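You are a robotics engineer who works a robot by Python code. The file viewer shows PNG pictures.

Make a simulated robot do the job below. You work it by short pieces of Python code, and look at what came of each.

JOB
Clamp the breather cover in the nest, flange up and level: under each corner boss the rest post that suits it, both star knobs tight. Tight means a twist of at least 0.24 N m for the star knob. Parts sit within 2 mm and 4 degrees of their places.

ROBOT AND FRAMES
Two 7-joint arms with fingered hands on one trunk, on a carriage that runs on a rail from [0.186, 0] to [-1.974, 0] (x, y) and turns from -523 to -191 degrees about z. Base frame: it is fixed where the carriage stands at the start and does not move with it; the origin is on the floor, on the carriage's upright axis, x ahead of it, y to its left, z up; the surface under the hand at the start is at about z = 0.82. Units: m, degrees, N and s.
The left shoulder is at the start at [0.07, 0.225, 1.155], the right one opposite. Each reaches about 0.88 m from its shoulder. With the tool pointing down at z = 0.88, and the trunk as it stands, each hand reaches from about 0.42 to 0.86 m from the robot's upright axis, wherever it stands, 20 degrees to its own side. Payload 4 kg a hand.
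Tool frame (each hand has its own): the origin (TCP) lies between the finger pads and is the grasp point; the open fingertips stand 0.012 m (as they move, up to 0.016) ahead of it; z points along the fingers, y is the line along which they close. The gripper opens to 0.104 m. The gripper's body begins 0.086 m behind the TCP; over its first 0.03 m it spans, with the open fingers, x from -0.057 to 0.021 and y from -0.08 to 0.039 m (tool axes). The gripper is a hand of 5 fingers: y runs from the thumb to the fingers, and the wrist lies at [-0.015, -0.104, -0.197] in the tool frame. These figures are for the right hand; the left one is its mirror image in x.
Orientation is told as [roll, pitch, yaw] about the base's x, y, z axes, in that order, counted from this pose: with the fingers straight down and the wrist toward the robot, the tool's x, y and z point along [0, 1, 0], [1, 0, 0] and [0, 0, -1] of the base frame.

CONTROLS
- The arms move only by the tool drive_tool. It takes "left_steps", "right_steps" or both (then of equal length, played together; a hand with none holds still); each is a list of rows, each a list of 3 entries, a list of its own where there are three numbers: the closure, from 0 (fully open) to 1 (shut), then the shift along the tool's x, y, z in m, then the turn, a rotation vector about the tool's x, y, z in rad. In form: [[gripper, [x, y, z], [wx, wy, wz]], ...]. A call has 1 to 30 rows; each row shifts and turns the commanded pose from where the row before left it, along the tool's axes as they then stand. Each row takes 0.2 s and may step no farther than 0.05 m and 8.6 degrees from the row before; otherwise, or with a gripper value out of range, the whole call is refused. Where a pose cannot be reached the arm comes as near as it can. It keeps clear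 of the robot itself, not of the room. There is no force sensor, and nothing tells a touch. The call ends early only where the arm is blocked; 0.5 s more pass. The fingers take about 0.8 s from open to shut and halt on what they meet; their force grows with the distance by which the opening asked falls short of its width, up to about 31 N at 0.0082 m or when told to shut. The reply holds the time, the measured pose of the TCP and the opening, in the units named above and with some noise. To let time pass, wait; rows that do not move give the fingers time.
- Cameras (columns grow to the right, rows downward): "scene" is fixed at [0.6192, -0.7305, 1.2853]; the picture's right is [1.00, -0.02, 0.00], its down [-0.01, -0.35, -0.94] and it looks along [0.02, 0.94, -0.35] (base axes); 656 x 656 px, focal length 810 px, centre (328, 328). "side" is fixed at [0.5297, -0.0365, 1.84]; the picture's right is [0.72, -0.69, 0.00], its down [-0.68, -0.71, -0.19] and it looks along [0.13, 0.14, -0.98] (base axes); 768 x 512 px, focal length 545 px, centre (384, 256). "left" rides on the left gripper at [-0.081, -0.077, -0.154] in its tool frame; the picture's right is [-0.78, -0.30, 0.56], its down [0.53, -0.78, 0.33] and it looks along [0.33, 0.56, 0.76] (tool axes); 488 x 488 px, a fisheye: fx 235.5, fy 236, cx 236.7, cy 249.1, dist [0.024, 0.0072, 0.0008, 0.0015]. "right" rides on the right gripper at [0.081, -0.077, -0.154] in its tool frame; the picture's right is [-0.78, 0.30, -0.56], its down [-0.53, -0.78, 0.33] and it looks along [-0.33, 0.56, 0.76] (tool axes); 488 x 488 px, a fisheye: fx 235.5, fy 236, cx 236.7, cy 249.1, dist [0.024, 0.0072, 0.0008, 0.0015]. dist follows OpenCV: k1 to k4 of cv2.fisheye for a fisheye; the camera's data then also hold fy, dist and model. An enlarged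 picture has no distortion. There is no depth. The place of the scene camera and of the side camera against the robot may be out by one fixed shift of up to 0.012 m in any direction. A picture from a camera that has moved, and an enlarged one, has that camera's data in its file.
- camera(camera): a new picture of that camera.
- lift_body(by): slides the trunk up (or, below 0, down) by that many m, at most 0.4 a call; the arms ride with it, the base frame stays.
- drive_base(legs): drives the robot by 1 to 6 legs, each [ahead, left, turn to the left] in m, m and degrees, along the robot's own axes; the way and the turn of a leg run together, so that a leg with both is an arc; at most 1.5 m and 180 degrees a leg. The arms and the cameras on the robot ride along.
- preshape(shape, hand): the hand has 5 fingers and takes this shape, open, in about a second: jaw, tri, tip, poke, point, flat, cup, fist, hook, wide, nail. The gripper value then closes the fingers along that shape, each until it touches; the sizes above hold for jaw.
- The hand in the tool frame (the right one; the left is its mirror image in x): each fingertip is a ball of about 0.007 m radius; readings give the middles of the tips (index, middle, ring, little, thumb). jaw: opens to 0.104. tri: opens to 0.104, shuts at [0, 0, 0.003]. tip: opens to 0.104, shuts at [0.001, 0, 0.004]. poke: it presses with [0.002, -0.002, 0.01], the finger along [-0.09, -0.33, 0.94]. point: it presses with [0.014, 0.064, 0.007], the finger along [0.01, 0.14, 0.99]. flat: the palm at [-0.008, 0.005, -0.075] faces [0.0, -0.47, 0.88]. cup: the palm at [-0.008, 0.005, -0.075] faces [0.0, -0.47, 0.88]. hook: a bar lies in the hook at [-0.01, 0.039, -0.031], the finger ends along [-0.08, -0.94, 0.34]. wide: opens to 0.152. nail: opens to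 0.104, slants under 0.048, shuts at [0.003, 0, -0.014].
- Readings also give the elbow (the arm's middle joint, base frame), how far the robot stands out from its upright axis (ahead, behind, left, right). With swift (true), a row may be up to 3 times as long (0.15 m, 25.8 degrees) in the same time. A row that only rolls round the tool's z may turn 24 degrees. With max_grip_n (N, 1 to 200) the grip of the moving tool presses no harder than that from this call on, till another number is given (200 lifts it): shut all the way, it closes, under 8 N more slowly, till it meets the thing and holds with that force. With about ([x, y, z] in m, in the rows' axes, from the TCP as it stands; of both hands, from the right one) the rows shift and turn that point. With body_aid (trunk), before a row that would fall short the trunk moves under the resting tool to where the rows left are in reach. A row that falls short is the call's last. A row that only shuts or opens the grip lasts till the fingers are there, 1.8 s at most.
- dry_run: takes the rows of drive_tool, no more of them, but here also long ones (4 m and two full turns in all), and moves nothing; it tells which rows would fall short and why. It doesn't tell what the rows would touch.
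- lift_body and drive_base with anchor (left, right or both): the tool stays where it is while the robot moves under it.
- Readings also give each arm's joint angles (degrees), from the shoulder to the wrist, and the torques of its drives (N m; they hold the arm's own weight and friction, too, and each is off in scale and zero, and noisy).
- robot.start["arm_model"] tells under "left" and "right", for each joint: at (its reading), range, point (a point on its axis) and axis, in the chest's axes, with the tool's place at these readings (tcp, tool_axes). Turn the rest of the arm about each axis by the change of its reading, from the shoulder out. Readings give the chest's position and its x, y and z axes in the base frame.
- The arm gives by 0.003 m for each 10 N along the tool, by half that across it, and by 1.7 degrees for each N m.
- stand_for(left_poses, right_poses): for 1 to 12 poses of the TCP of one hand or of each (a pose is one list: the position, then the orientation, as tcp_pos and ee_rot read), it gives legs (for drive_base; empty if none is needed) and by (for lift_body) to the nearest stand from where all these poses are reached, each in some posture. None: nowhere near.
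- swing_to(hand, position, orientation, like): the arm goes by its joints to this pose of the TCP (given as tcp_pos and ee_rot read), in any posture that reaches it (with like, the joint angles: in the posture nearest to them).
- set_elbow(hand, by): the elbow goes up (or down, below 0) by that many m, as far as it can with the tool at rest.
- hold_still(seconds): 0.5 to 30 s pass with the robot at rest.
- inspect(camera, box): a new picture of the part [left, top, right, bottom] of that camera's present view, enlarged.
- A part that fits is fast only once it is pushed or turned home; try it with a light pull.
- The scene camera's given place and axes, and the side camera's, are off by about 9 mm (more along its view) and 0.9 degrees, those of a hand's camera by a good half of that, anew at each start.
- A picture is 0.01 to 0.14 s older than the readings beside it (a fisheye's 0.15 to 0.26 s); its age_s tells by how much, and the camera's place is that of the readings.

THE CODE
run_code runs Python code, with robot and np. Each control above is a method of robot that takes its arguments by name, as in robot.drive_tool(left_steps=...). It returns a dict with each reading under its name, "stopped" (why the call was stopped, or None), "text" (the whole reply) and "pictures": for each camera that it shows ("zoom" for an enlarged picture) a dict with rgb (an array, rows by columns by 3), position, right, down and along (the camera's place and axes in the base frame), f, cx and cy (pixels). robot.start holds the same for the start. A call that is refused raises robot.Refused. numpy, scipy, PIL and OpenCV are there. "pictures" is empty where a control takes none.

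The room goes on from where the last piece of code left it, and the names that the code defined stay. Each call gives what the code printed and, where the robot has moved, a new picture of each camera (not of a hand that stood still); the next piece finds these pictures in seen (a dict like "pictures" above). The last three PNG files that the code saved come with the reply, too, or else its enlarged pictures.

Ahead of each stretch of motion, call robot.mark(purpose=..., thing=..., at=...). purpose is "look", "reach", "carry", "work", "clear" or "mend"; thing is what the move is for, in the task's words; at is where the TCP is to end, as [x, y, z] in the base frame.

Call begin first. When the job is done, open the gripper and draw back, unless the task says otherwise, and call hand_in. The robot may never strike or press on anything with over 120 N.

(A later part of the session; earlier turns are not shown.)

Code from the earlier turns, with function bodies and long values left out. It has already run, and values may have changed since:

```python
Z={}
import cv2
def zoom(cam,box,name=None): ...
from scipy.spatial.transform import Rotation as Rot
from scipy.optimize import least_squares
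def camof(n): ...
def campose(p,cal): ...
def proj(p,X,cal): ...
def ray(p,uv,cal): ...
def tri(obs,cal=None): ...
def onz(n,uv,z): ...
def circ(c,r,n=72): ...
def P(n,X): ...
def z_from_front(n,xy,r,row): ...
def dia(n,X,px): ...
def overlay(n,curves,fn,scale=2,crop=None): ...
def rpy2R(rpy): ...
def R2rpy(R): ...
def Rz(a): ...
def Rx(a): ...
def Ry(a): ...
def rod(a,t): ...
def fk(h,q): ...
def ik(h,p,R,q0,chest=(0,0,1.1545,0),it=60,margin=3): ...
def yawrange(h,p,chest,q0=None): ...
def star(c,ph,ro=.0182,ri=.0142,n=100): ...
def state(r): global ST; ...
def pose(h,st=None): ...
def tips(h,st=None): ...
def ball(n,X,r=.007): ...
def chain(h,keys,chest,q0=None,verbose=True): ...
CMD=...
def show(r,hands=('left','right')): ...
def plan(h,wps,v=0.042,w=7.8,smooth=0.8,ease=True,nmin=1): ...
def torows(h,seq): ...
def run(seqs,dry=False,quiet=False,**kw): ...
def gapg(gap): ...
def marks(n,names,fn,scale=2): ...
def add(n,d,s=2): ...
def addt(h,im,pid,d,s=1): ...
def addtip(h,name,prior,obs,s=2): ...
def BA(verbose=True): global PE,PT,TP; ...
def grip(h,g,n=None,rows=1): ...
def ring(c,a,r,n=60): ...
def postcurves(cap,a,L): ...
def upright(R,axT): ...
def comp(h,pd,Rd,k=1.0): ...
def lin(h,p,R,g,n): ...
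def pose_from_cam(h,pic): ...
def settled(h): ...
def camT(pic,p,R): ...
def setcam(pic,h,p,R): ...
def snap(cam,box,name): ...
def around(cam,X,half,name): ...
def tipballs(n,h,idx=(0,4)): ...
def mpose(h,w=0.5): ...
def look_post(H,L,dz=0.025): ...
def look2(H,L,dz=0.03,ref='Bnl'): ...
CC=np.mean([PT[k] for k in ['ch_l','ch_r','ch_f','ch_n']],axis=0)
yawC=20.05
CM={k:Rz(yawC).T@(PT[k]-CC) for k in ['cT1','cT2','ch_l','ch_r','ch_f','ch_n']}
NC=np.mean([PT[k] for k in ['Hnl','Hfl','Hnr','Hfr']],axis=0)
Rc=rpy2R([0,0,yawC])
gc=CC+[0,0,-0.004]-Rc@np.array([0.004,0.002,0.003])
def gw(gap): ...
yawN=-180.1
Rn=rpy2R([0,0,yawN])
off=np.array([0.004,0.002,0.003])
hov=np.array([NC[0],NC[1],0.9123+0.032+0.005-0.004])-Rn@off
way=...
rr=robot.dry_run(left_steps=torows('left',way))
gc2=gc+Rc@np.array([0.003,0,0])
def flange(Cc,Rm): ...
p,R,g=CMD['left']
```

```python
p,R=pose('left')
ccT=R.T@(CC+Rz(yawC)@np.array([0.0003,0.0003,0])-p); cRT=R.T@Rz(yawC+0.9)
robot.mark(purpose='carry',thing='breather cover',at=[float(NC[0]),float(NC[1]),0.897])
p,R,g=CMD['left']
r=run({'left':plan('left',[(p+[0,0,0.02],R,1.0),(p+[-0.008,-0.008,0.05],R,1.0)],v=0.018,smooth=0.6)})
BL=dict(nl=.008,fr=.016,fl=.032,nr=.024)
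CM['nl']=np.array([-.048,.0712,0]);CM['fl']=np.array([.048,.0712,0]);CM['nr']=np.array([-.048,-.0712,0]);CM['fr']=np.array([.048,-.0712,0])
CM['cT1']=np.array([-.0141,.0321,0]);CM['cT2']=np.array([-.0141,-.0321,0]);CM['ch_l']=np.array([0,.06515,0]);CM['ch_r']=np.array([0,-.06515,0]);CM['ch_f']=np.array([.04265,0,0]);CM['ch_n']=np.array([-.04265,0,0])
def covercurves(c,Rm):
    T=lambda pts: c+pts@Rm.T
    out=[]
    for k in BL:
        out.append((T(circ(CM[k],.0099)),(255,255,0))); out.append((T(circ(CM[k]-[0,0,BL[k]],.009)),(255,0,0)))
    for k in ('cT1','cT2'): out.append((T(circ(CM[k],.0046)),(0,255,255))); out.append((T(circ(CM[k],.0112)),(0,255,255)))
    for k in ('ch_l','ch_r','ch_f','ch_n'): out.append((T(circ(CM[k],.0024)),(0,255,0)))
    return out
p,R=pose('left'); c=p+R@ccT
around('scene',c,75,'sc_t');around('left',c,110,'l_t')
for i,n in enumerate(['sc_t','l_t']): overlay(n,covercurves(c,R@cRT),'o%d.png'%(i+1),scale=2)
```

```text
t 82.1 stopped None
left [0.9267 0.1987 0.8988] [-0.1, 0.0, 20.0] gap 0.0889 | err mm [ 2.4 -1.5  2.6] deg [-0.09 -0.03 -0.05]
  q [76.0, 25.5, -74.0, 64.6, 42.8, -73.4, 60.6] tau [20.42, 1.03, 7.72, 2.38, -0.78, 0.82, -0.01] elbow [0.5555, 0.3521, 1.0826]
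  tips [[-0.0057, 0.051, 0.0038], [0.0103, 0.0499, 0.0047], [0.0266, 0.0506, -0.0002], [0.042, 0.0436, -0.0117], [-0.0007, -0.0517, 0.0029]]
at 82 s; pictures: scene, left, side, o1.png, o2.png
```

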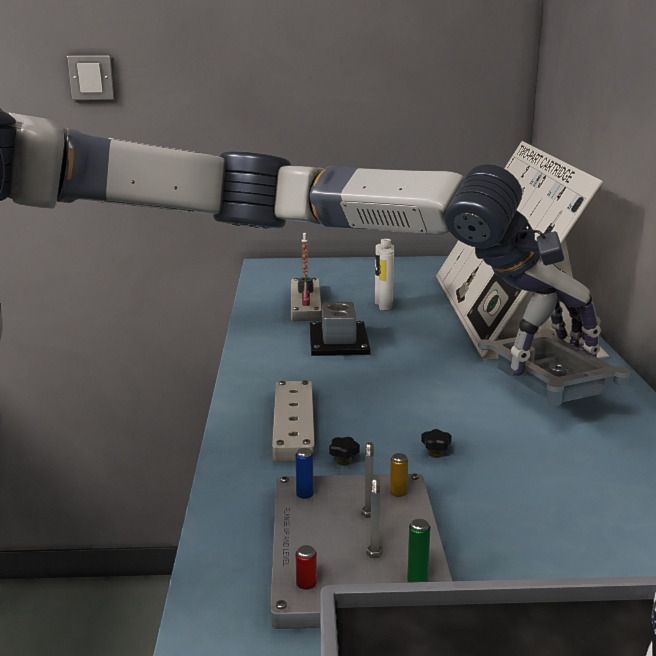

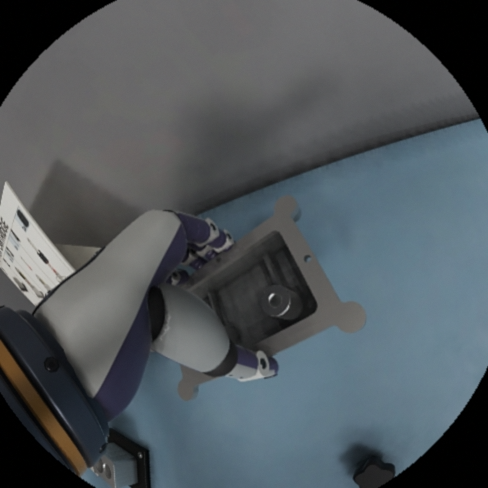

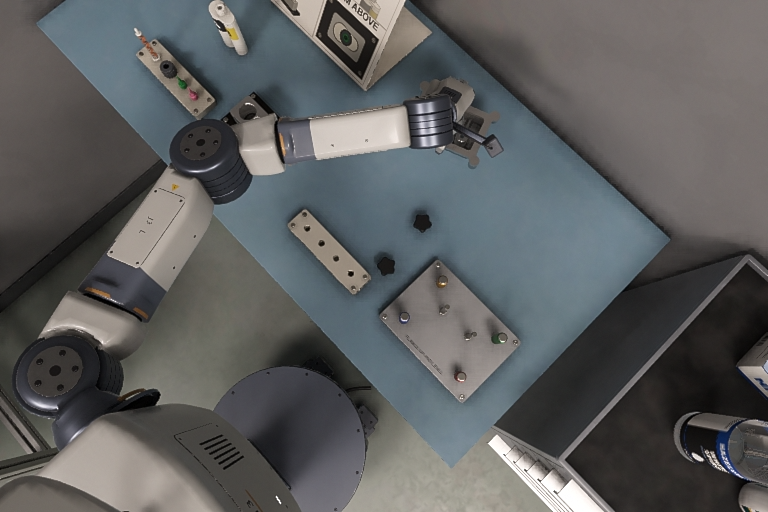

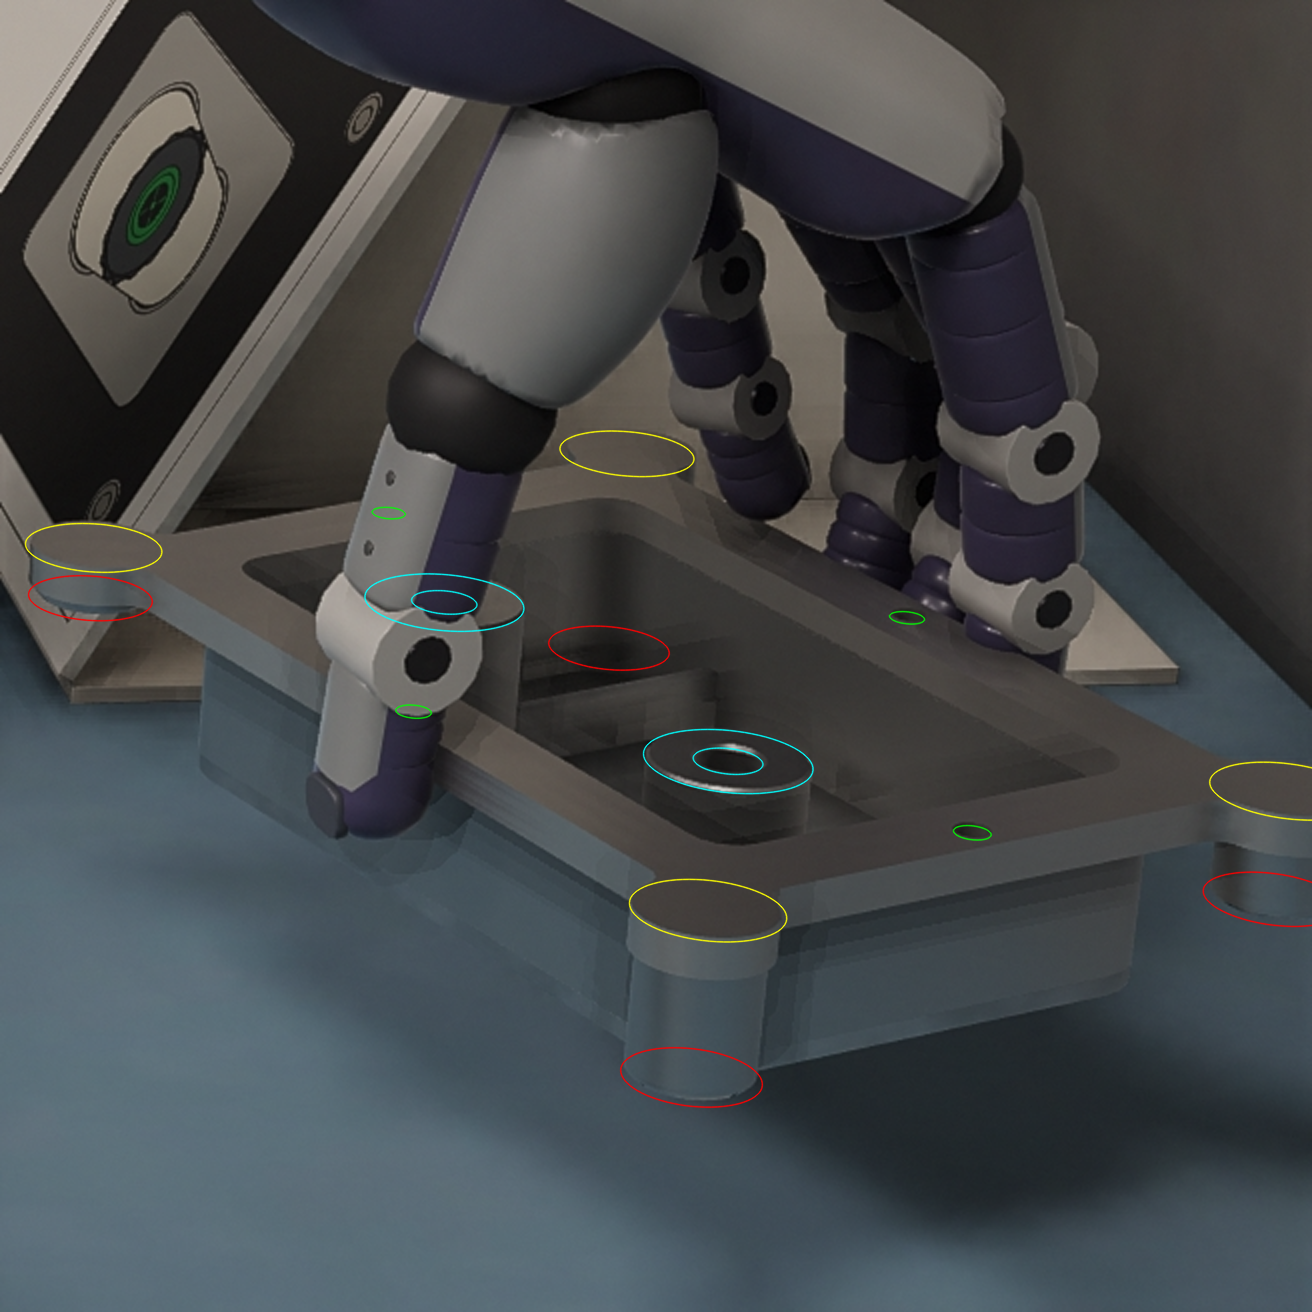

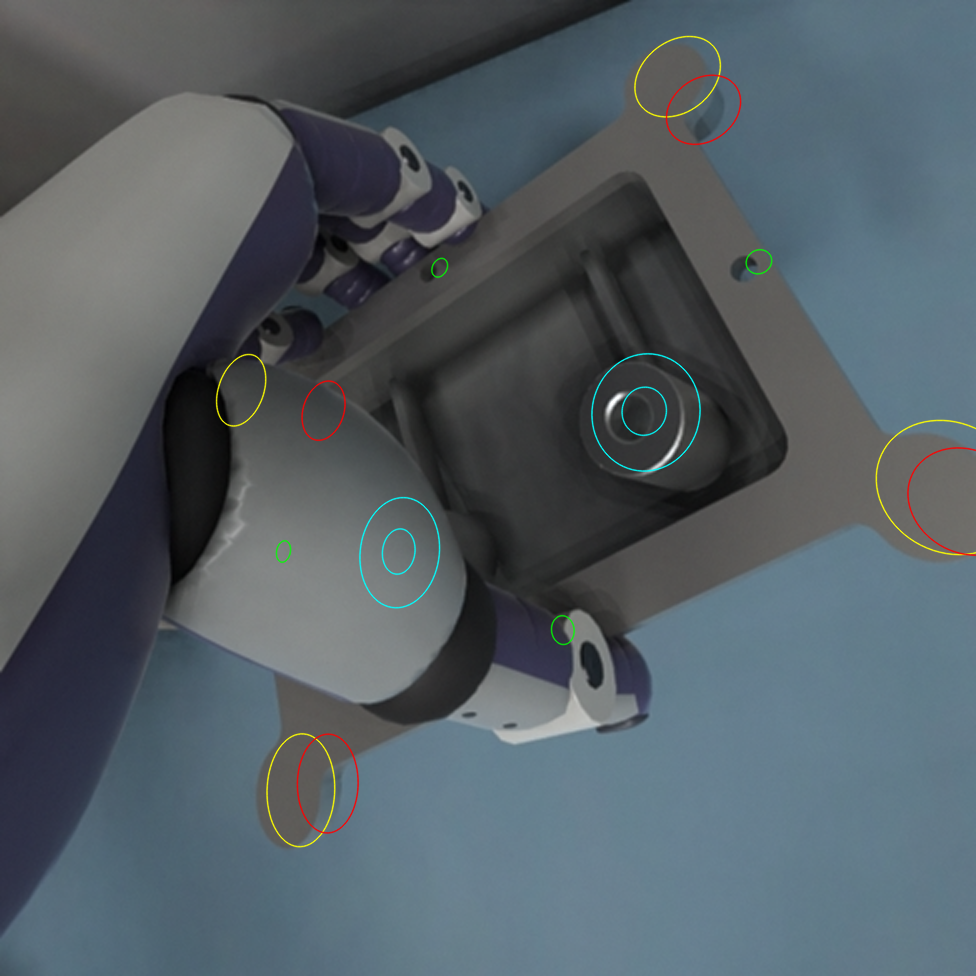

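```python
ccT2=ccT+np.array([0.002,-0.0005,0])
SM=(PT['Sl']+PT['Sr'])/2
yawF=180-0.15   # cover's yaw when seated
Rcov=Rz(yawF); Rn=Rcov@cRT.T; print(R2rpy(Rn))
cfin=np.r_[(SM-Rcov@np.array([-.0141,0,0]))[:2],PT['Hnl'][2]+0.066]; print(cfin,NC)
hov=np.r_[cfin[:2],SM[2]+0.032+0.006]-Rn@ccT2
seq=plan('left',[(np.array([0.87,0.145,0.945]),rpy2R([0,0,-30]),1.0),(np.array([0.77,0.04,0.968]),rpy2R([0,0,-105]),1.0),(hov+[0.01,0.01,0.018],rpy2R([0,0,-172]),1.0),(hov,Rn,1.0)],v=0.03,w=8.0)
print(len(seq))
rr=robot.dry_run(left_steps=torows('left',seq[1::2])); print(rr['text'])
```

```text
[ -0.1   0.2 178.8]
[ 0.6681 -0.0657  0.9004] [ 0.6681 -0.066   0.8344]
29
every row is in reach
left fingertips at the last pose, as now bent (base frame): [[0.62, -0.053, 0.946], [0.621, -0.07, 0.946], [0.619, -0.086, 0.95], [0.626, -0.101, 0.963], [0.723, -0.06, 0.948]]
at 82 s; pictures: scene, side
```

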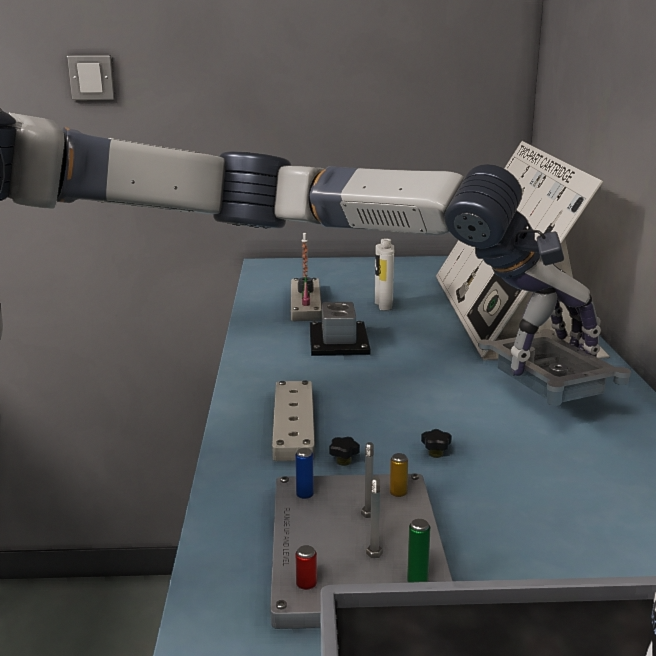

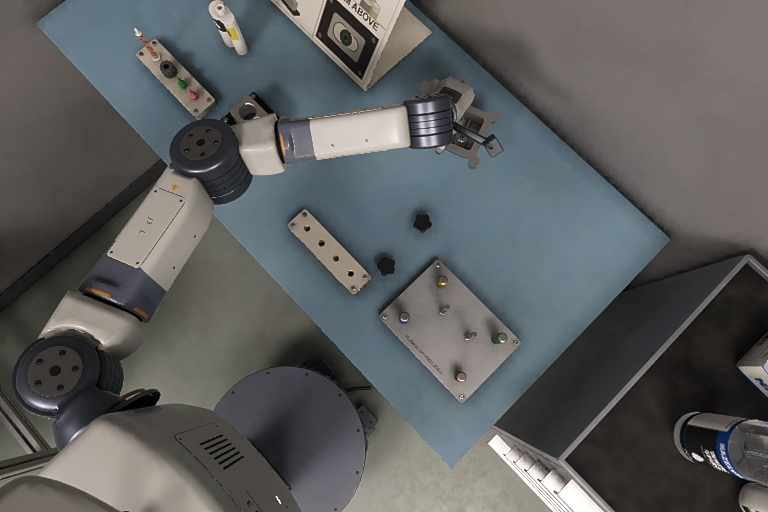

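```python
r=run({'left':seq})
def look_cover(T=None):
    p,R=pose('left'); c=p+R@(ccT2 if T is None else T); Rm=R@cRT
    print('cover by readings',(c-cfin)*1000,Rot.from_matrix(Rm).as_euler('xyz',degrees=True))
    around('scene',c-[0,0,0.02],95,'sc_t');around('side',c,62,'side_t');around('left',c,115,'l_t')
    st=[(circ(PT[k],.004),(255,0,255)) for k in ('Sl','Sr')]
    for i,n in enumerate(['sc_t','side_t','l_t']): overlay(n,covercurves(c,Rm)+st,'o%d.png'%(i+1),scale=2)
look_cover()
```

```text
t 88.3 stopped None
left [ 0.6706 -0.061   0.9482] [-0.2, 0.1, 178.8] gap 0.0891 | err mm [ 0.9 -0.4  0.4] deg [0.1 0.1 0. ]
  q [90.0, -3.9, -90.6, 54.0, 122.3, -109.0, -117.9] tau [17.67, 0.25, 7.46, 0.53, 0.87, -0.75, 0.05] elbow [0.5869, 0.1825, 1.1478]
  tips [[-0.0051, 0.0507, 0.0039], [0.0103, 0.0499, 0.0047], [0.0269, 0.0514, 0.0001], [0.0434, 0.0466, -0.0127], [0.0, -0.0516, 0.0036]]
cover by readings [ 0.8646 -0.3765 50.2821] [ -0.1018  -0.0982 179.8503]
at 88 s; pictures: scene, left, side, o1.png, o2.png, o3.png
```

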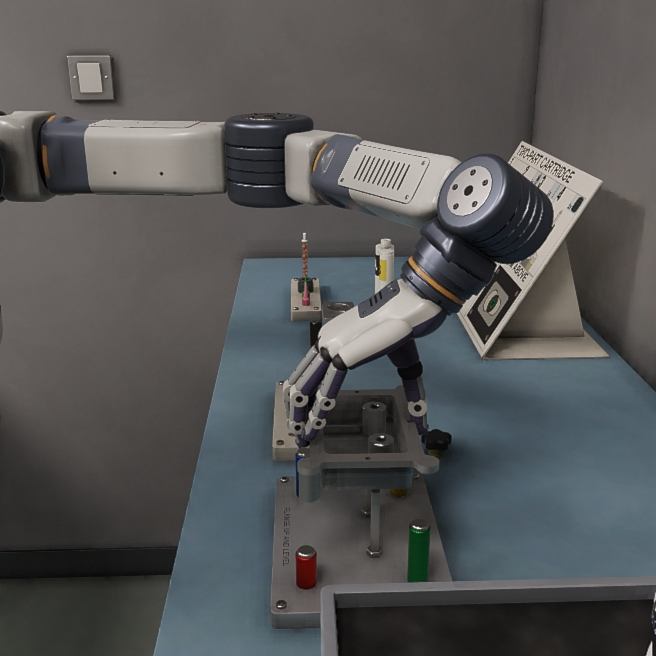

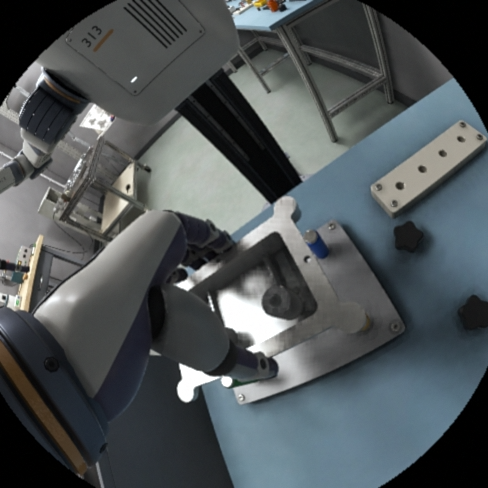

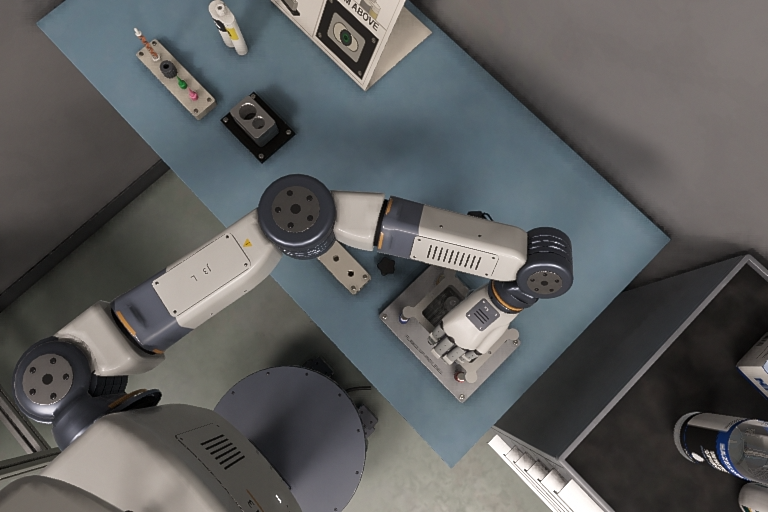

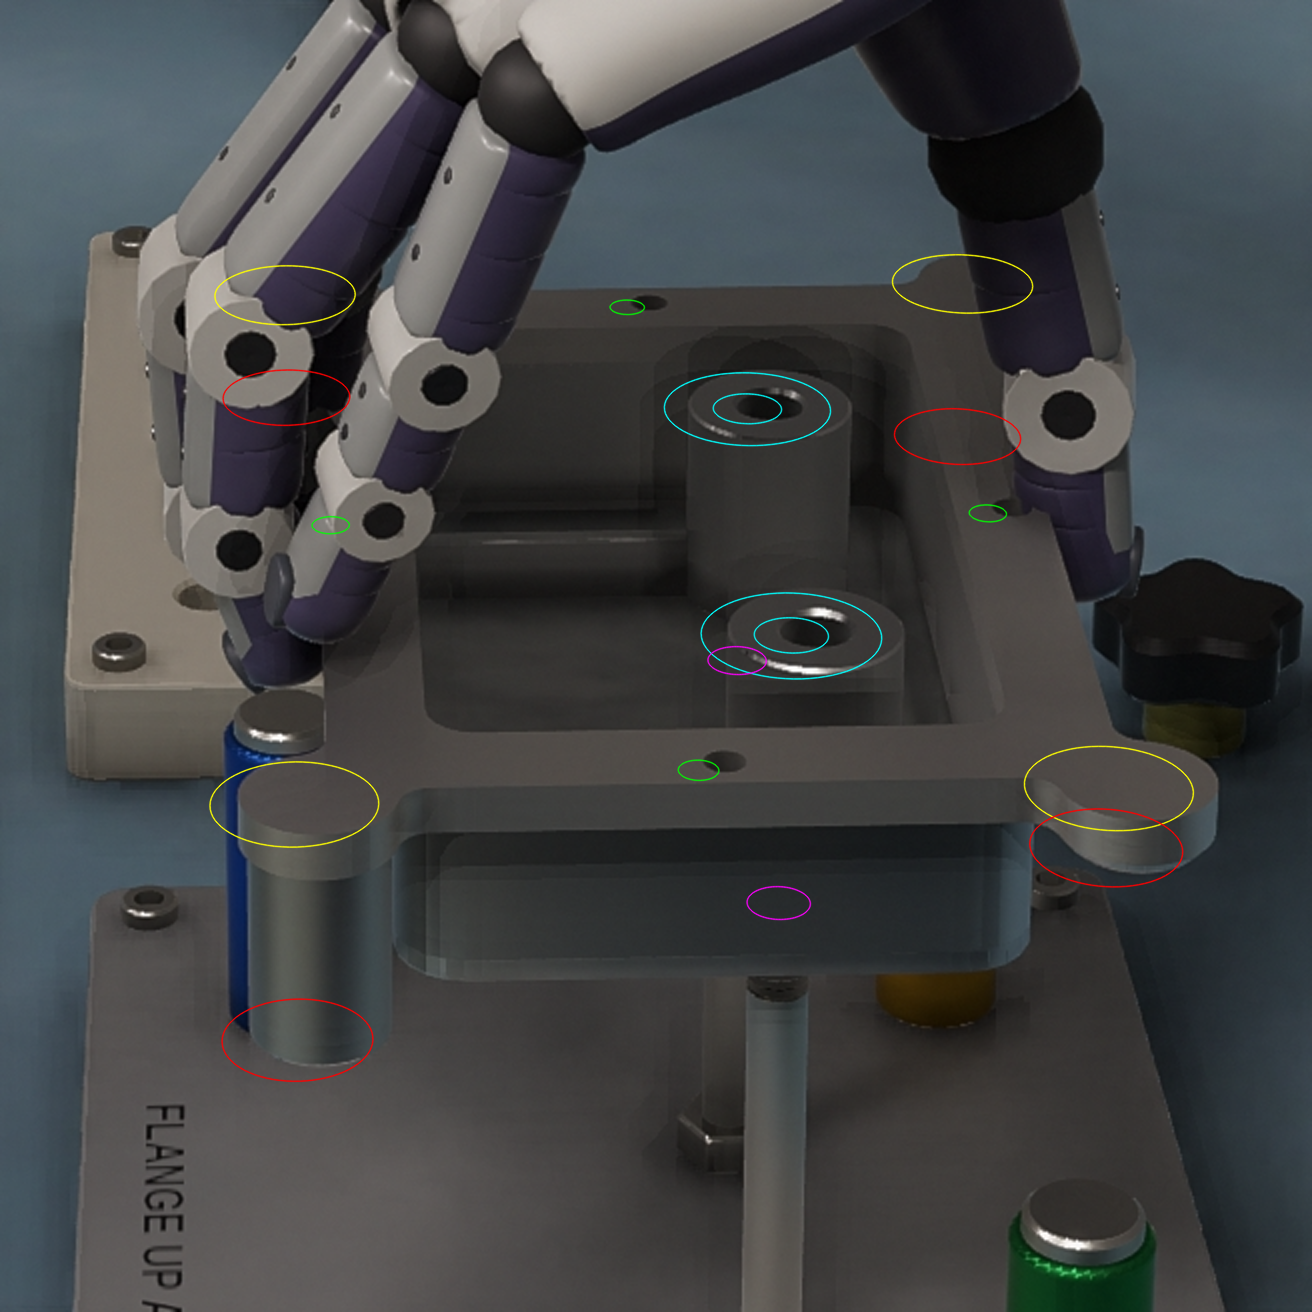

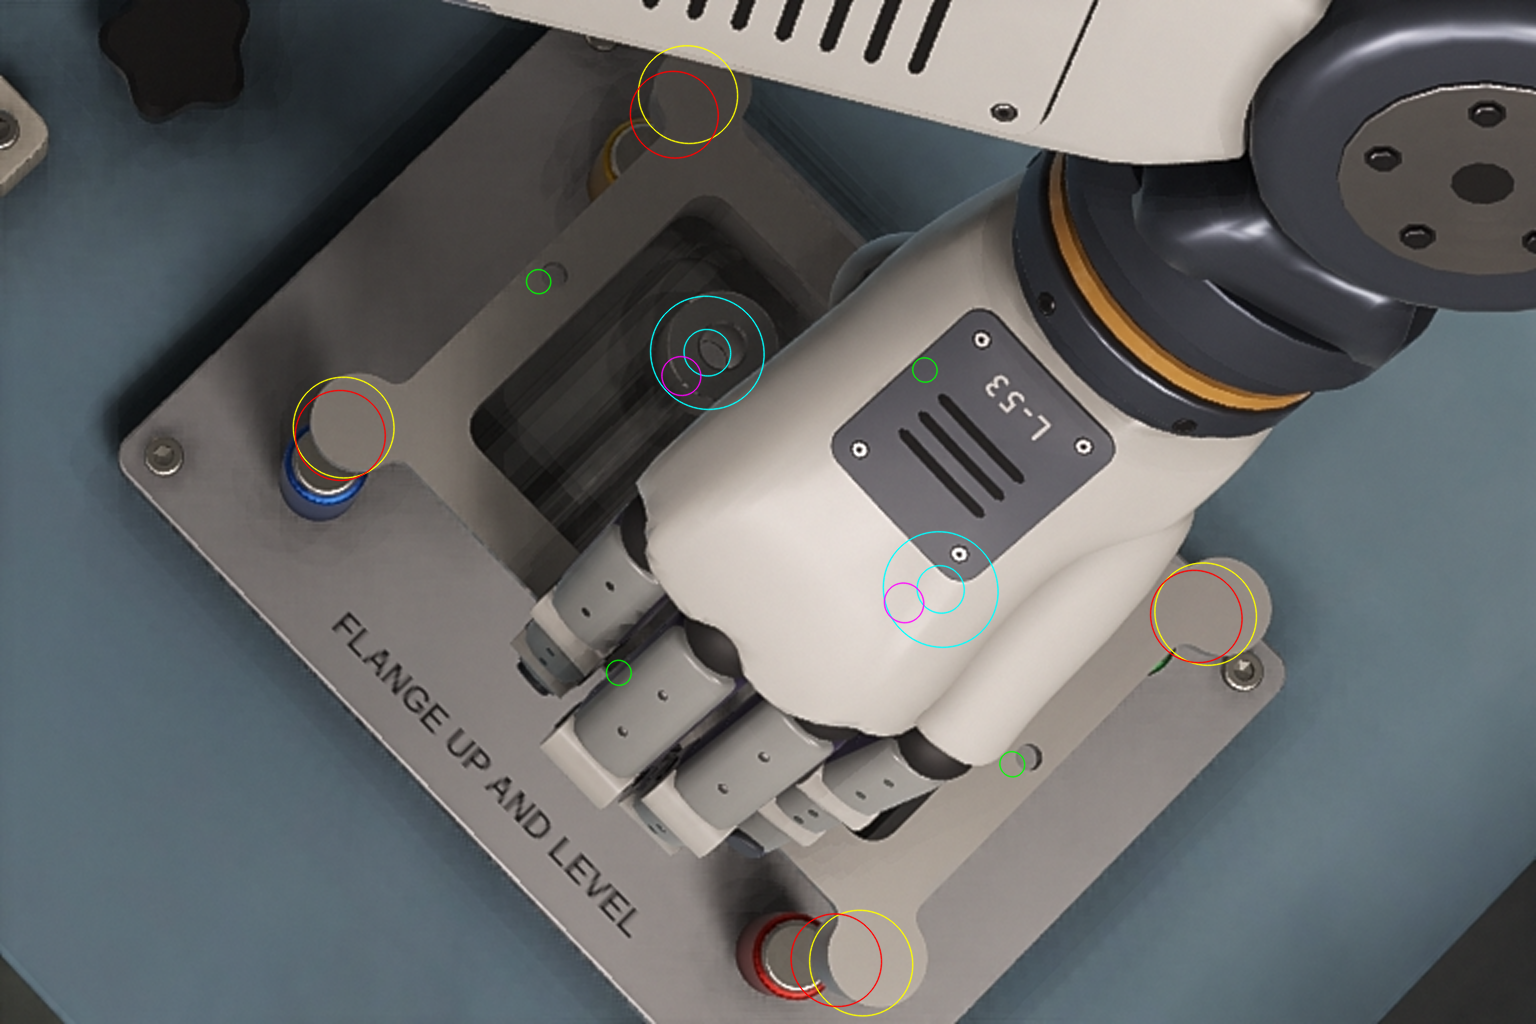

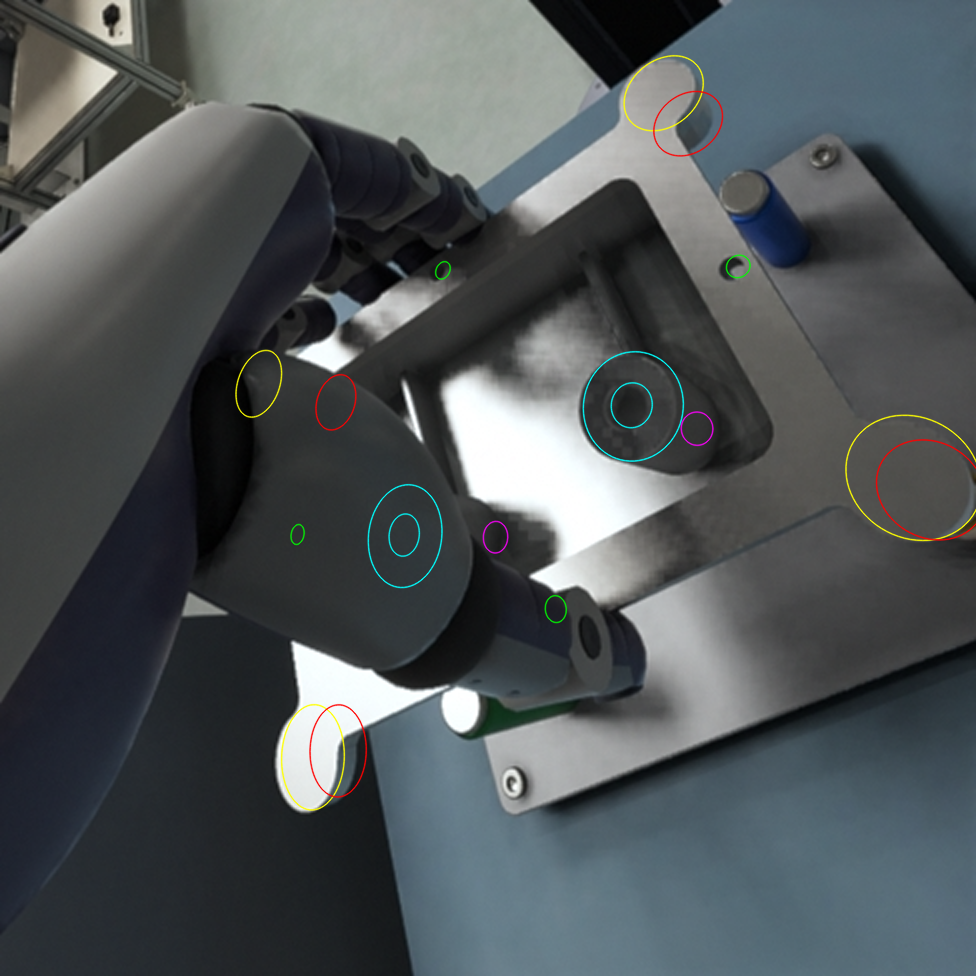

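```python
def fitcover(obs,c0,R0_,verbose=True):
    def res(x):
        Rm=Rot.from_rotvec(x[3:]).as_matrix()@R0_; r=[]
        for n,d in obs.items():
            for k,uv in d.items():
                r+=list(P(n,c0+x[:3]+Rm@CM[k])*2-np.array(uv))
        return np.array(r)
    s=least_squares(res,np.zeros(6),x_scale=1e-3,loss='soft_l1',f_scale=1.5)
    c=c0+s.x[:3]; Rm=Rot.from_rotvec(s.x[3:]).as_matrix()@R0_
    if verbose: print('res',np.round(s.fun,1)); report(c,Rm)
    return c,Rm
def report(c,Rm):
    print('cover',(c-cfin)*1000,Rot.from_matrix(Rm).as_euler('xyz',degrees=True))
    for t,s in (('cT2','Sl'),('cT1','Sr')): print('  hole bottom - stud top',s,(c+Rm@(CM[t]-[0,0,.032])-PT[s])*1000)
obs={'sc_t':{'ch_r':(649,302.5),'cT2':(769,405),'cT1':(816,630),'ch_l':(724,762),'fl':(321,796),'nl':(1135,785)},
     'side_t':{'ch_r':(554,274),'ch_l':(1029,757),'fr':(359,422),'fl':(877,956),'nl':(1221,609),'cT2':(723,346)}}
p,R=pose('left'); c,Rm=fitcover(obs,p+R@ccT2,R@cRT)
def detail(c,Rm):
    mid=c+Rm@np.array([-0.014,0.02,0])
    around('scene',mid,55,'sc_d'); around('side',c+[0.0,0,0],45,'side_d')
    st=[(circ(PT[k],.004),(255,0,255)) for k in ('Sl','Sr')]
    for i,n in enumerate(['sc_d','side_d']): overlay(n,covercurves(c,Rm)+st,'o%d.png'%(i+1),scale=2)
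detail(c,Rm)
```

```text
res [-0.5  0.2  0.8 -0.5 -0.1  0.4  0.2  2.3 -1.7 -0.6  0.4 -0.6 -0.2  0.7 -0.4  0.6 -0.2 -1.5  0.8  0.5  0.7 -1.7 -0.3 -0.2]
cover [ 3.8348 -1.6615 51.5509] [ -0.0001  -0.5034 179.8589]
  hole bottom - stud top Sl [ 3.5154 -1.5695  7.4894]
  hole bottom - stud top Sr [ 3.5909 -1.7477  7.5377]
at 88 s; pictures: o1.png, o2.png
```

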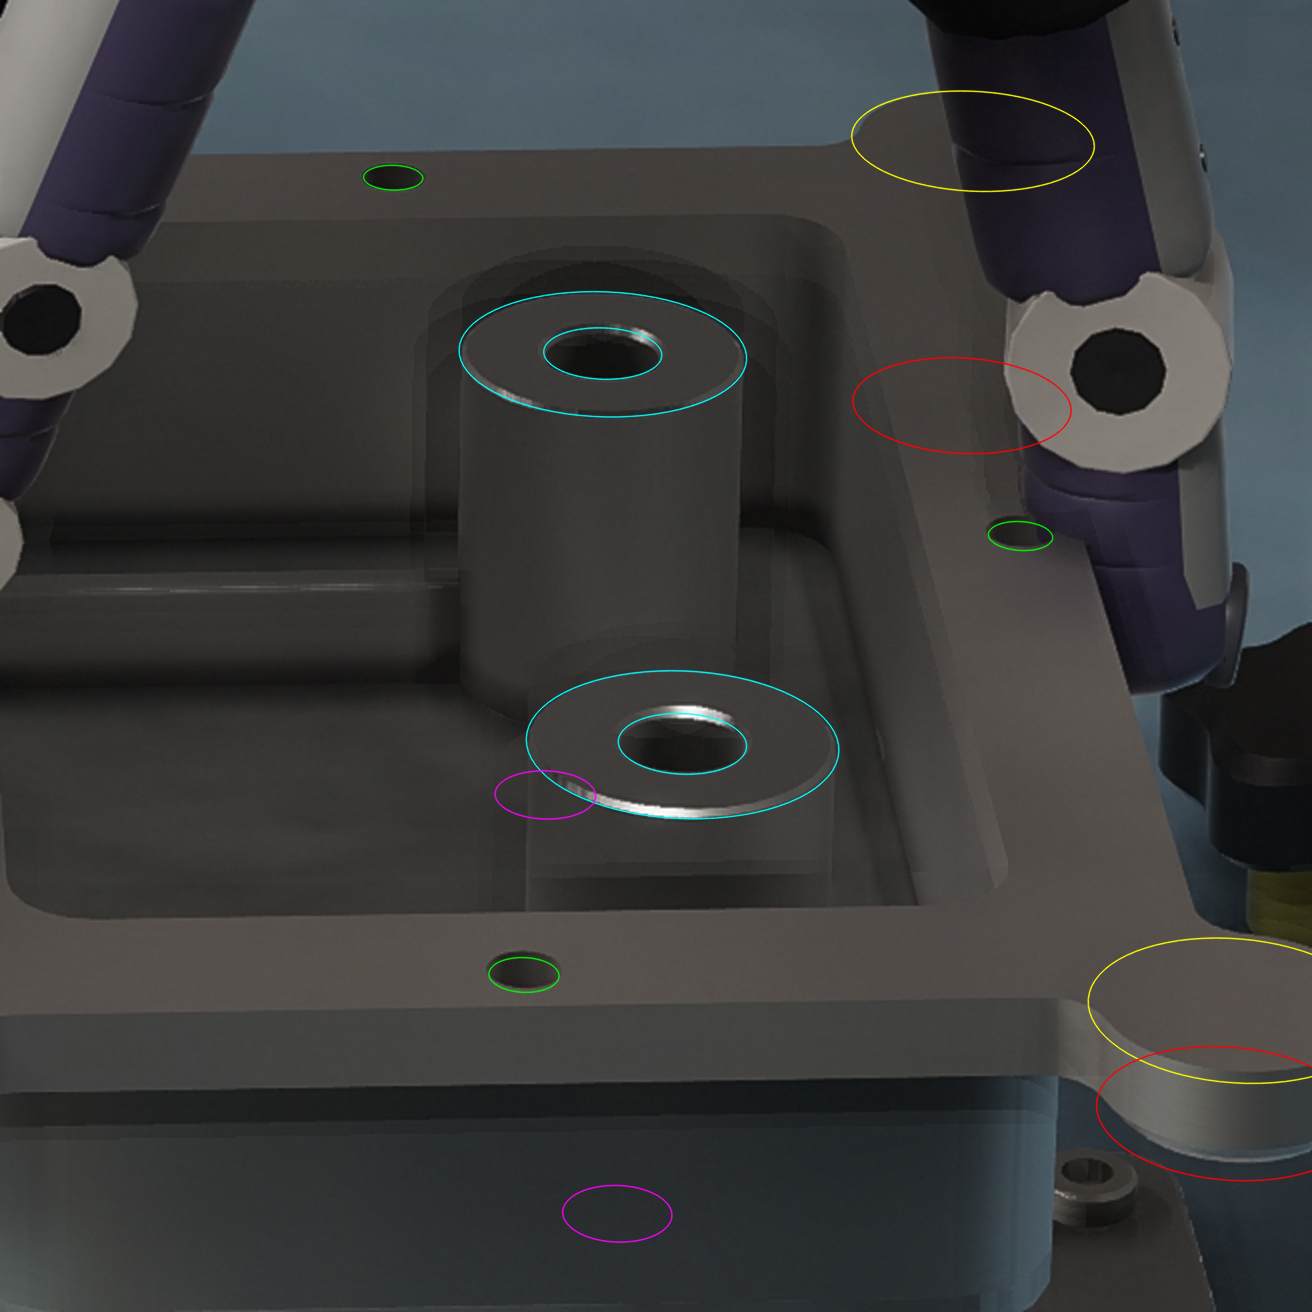

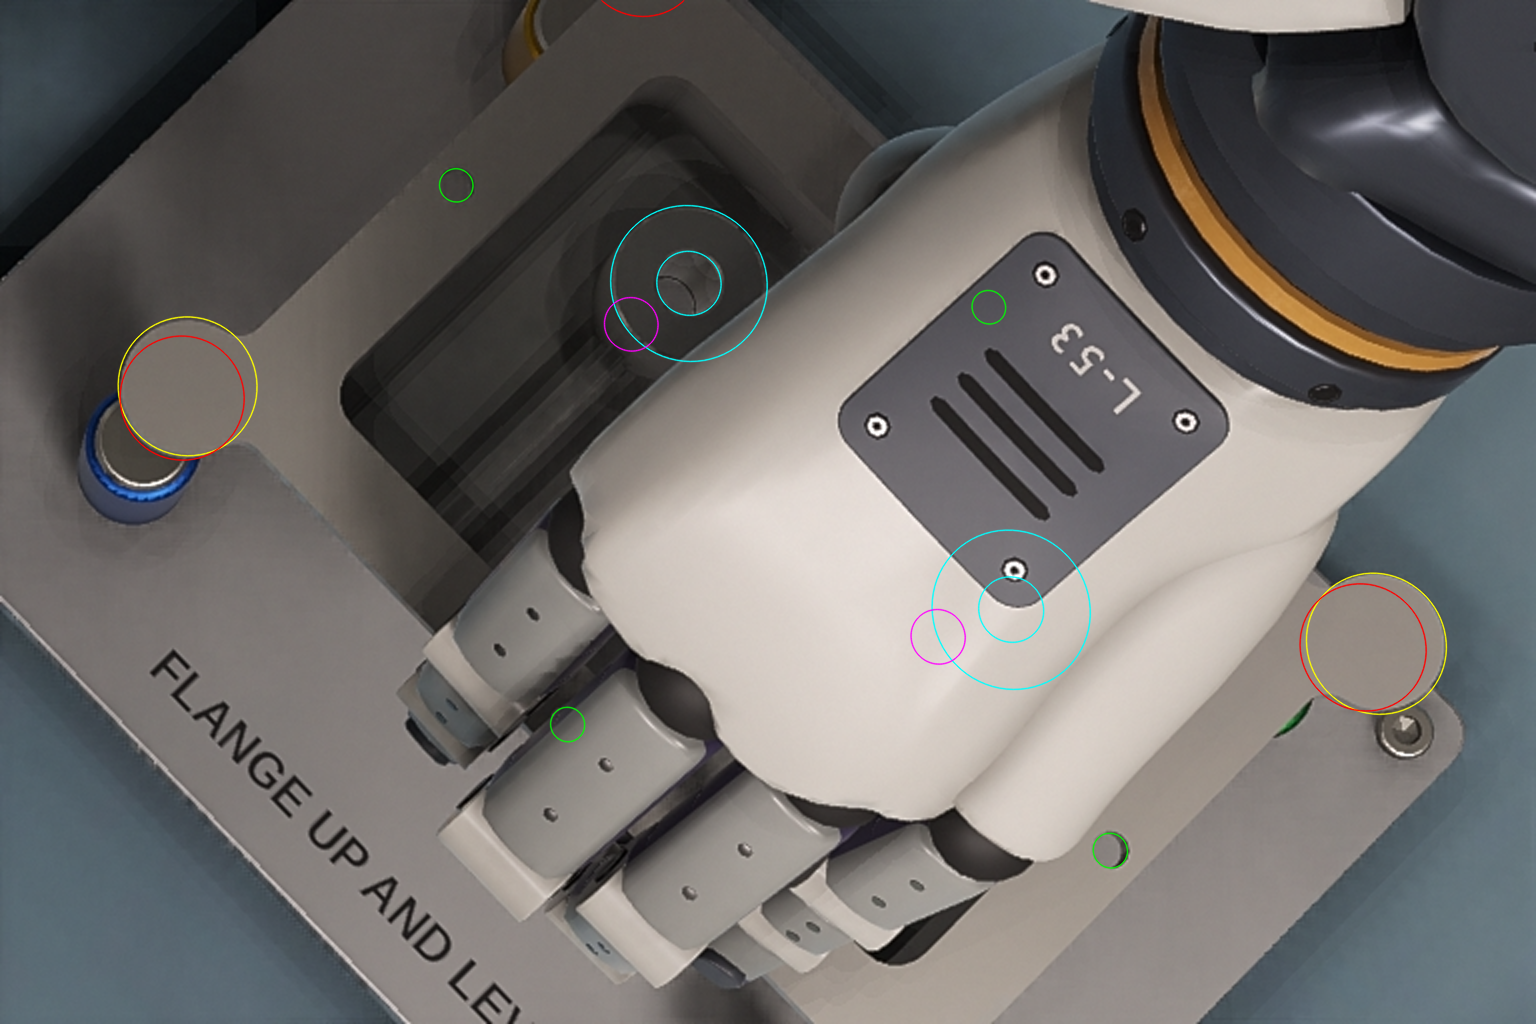

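```python
TEMPL={}
def maketempl(n,keys,c,Rm,hw):
    im=cv2.cvtColor(Z[n]['rgb'],cv2.COLOR_RGB2GRAY).astype(np.float32)
    for k in keys:
        u=P(n,c+Rm@CM[k]); w=hw.get(k,hw['*'])
        TEMPL[(camof(n),k)]=(cv2.getRectSubPix(im,(2*w[0]+1,2*w[1]+1),(float(u[0]),float(u[1]))),Z[n]['f'])
maketempl('sc_d',['ch_r','ch_l','cT1','cT2'],c,Rm,{'*':(28,16),'cT1':(50,28),'cT2':(46,24)})
maketempl('side_d',['ch_l','fr','nl','cT2'],c,Rm,{'*':(40,40),'ch_l':(16,16),'cT2':(24,24)})
def track(c,Rm):
    mid=c+Rm@np.array([-0.014,0.02,0])
    around('scene',mid,55,'sc_d'); around('side',c,45,'side_d'); obs={'sc_d':{},'side_d':{}}; sc={}
    for (cam,k),(t,f) in TEMPL.items():
        n='sc_d' if cam=='scene' else 'side_d'
        im=cv2.cvtColor(Z[n]['rgb'],cv2.COLOR_RGB2GRAY).astype(np.float32); u=P(n,c+Rm@CM[k]); S=25
        win=cv2.getRectSubPix(im,(t.shape[1]+2*S,t.shape[0]+2*S),(float(u[0]),float(u[1])))
        m=cv2.matchTemplate(win,t,cv2.TM_CCOEFF_NORMED); _,mx,_,(ix,iy)=cv2.minMaxLoc(m); sc[cam+k]=round(mx,2)
        if mx<0.6 or not(0<ix<2*S and 0<iy<2*S): continue
        dx=0.5*(m[iy,ix-1]-m[iy,ix+1])/(m[iy,ix-1]-2*m[iy,ix]+m[iy,ix+1]); dy=0.5*(m[iy-1,ix]-m[iy+1,ix])/(m[iy-1,ix]-2*m[iy,ix]+m[iy+1,ix])
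        obs[n][k]=2*(u+[ix+dx-S,iy+dy-S])
    print(sc); return fitcover(obs,c,Rm)
def move_cover(c,Rm,cd,Rmd,n=3,extra=()):
    pc,Rc_,g=CMD['left']; dR=Rmd@Rm.T
    p2=cd+dR@(pc-c)
    return run({'left':lin('left',p2,dR@Rc_,1.0,n)+list(extra)})
cd=np.r_[cfin[:2],SM[2]+0.032+0.002]
r=move_cover(c,Rm,cd,Rcov,3)
c,Rm=track(cd,Rcov)
st=[(circ(PT[k],.004),(255,0,255)) for k in ('Sl','Sr')]
overlay('side_d',covercurves(c,Rm)+st,'o1.png',scale=2)
```

```text
t 89.2 stopped None
left [ 0.6664 -0.0599  0.943 ] [-0.3, 0.6, 178.9] gap 0.0891 | err mm [ 0.5 -0.9  0.8] deg [0.19 0.1  0.11]
  q [89.5, -3.0, -90.6, 56.2, 121.8, -107.8, -116.9] tau [17.84, 0.27, 7.16, 0.56, 0.89, -0.63, 0.0] elbow [0.5845, 0.186, 1.1461]
  tips [[-0.0051, 0.0507, 0.0039], [0.0103, 0.0499, 0.0047], [0.0273, 0.0506, 0.0], [0.0434, 0.0466, -0.0127], [0.0, -0.0516, 0.0036]]
{'scenech_r': 0.99, 'scenech_l': 0.98, 'scenecT1': 0.98, 'scenecT2': 0.98, 'sidech_l': 0.95, 'sidefr': 0.91, 'sidenl': 0.71, 'sidecT2': 0.58}
res [ 0.2 -0.1 -0.3 -0.2  1.3  0.2 -0.1 -0.  -0.7  0.3 -0.6  0.6  0.   0.2]
cover [ 0.0674 -0.3107 46.5375] [  0.0857   0.0043 179.5404]
  hole bottom - stud top Sl [ 0.2097 -0.3467  2.5517]
  hole bottom - stud top Sr [-0.0716 -0.5229  2.6961]
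at 89 s; pictures: scene, left, side, o1.png
```

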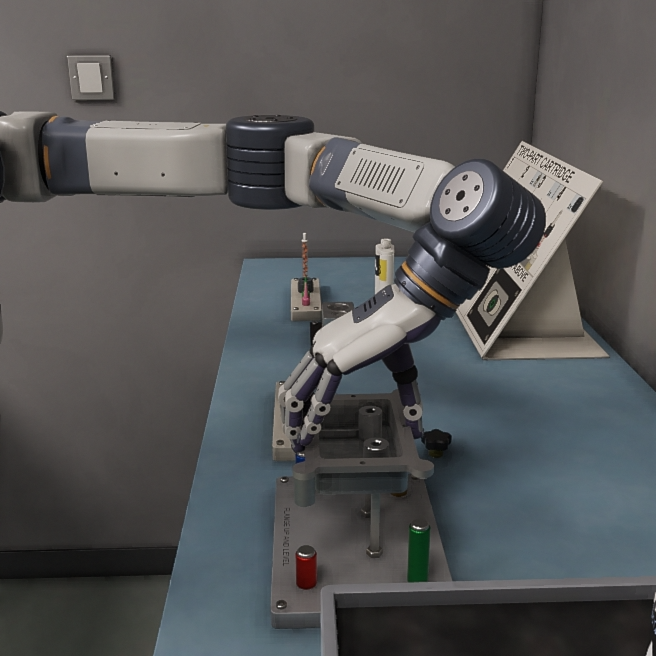

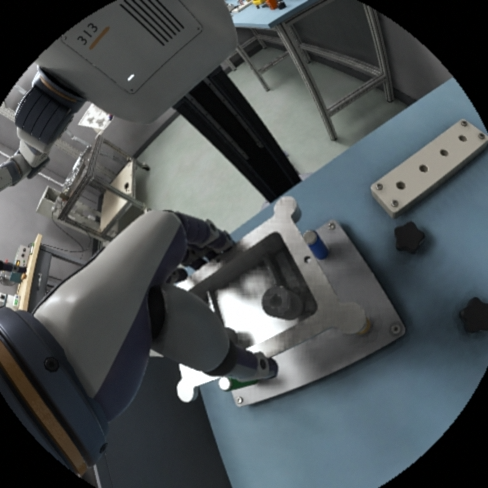

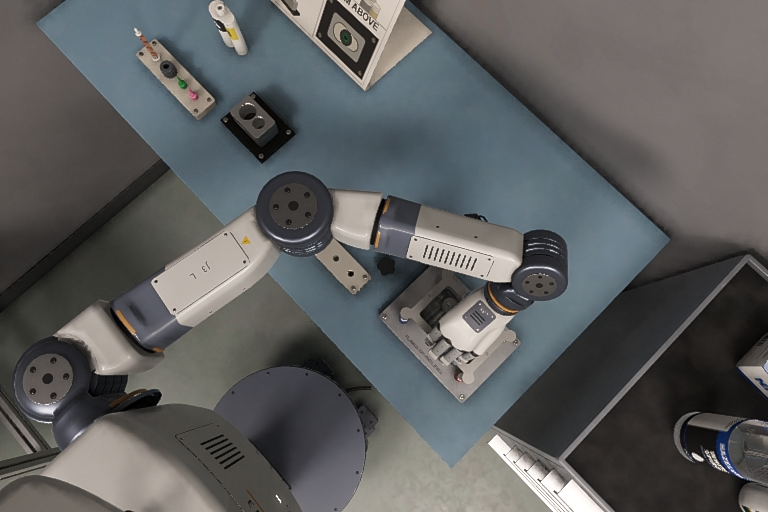

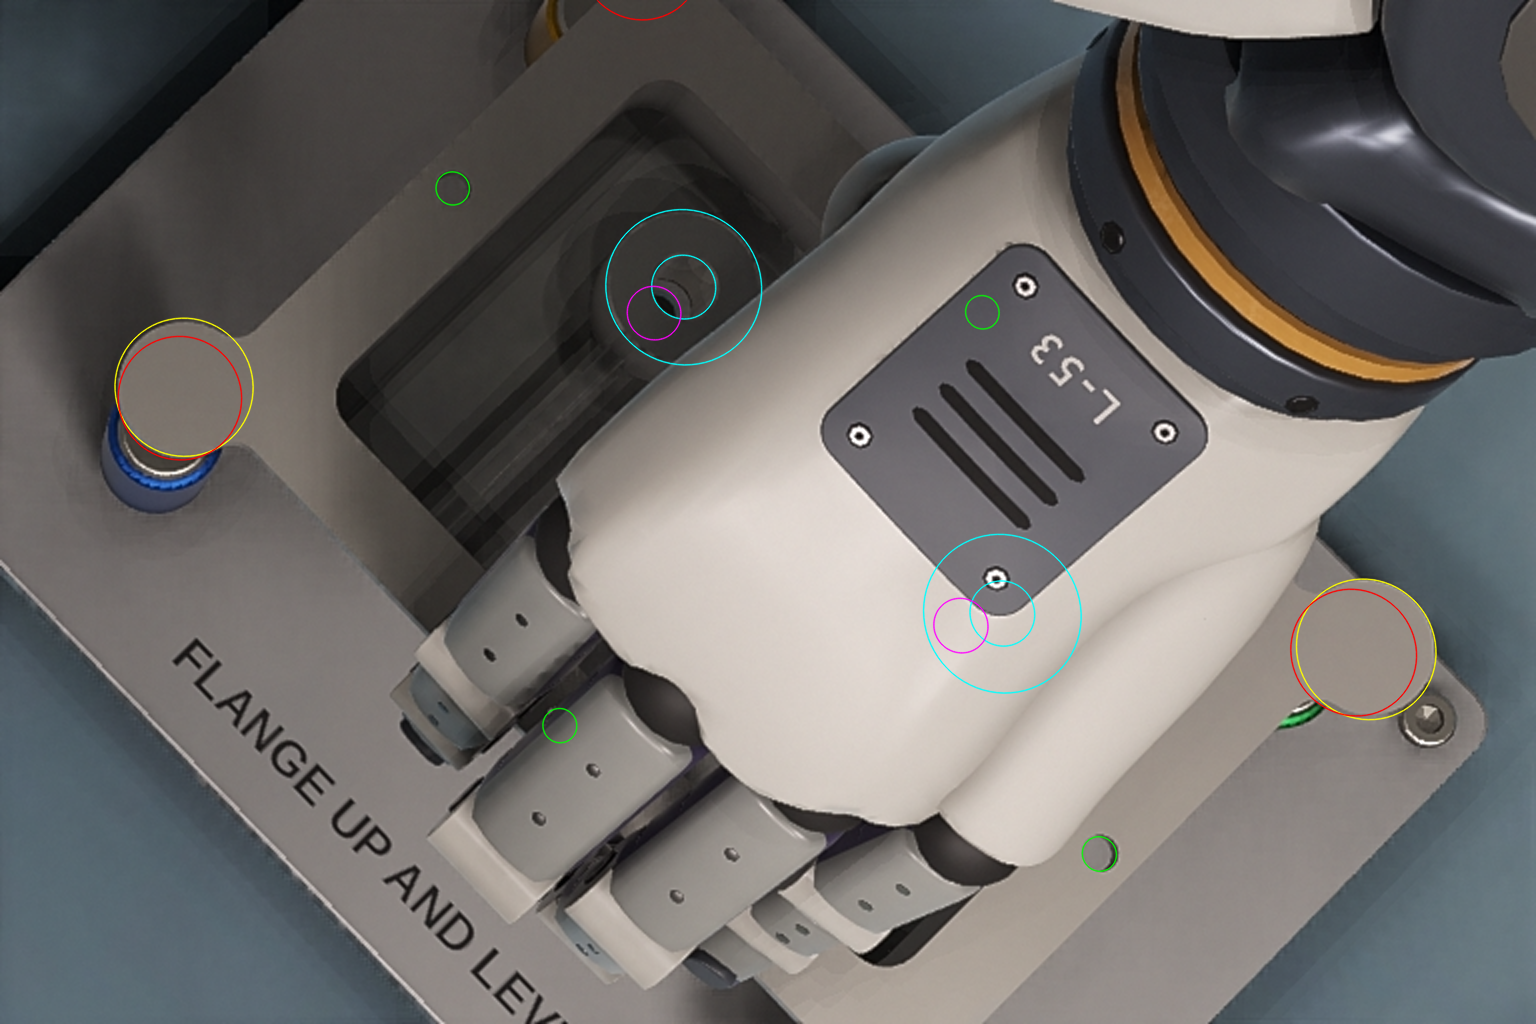

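```python
cd=np.r_[cfin[:2]+[0,0.0002],c[2]-0.0075]
r=move_cover(c,Rm,cd,Rz(179.75),4)
c,Rm=track(cd,Rcov)
```

```text
t 90.2 stopped None
left [ 0.666  -0.0604  0.9365] [-0.3, 0.6, 178.9] gap 0.0891 | err mm [ 0.2 -1.9  1.8] deg [ 0.11  0.1  -0.1 ]
  q [88.9, -3.1, -90.8, 55.9, 121.2, -107.5, -117.3] tau [17.66, 0.29, 6.98, 0.67, 0.73, -0.61, -0.04] elbow [0.5875, 0.1862, 1.143]
  tips [[-0.0051, 0.0507, 0.0039], [0.0103, 0.0499, 0.0047], [0.0273, 0.0506, 0.0], [0.0434, 0.0466, -0.0127], [0.0009, -0.0511, 0.0027]]
{'scenech_r': 0.99, 'scenech_l': 0.98, 'scenecT1': 0.98, 'scenecT2': 0.97, 'sidech_l': 0.94, 'sidefr': 0.89, 'sidenl': 0.69, 'sidecT2': 0.45}
res [ 0.3 -0.2  0.2 -0.2 -0.4  0.3  0.9  0.1 -0.3  0.3 -1.5  1.2  0.1 -0.1]
cover [ 0.2984 -0.6508 40.3862] [  0.0524  -0.0559 179.4303]
  hole bottom - stud top Sl [ 0.4685 -0.6955 -3.5957]
  hole bottom - stud top Sr [ 0.064  -0.8706 -3.4886]
at 90 s; pictures: scene, left, side, 241_zoom.png, 242_zoom.png
```

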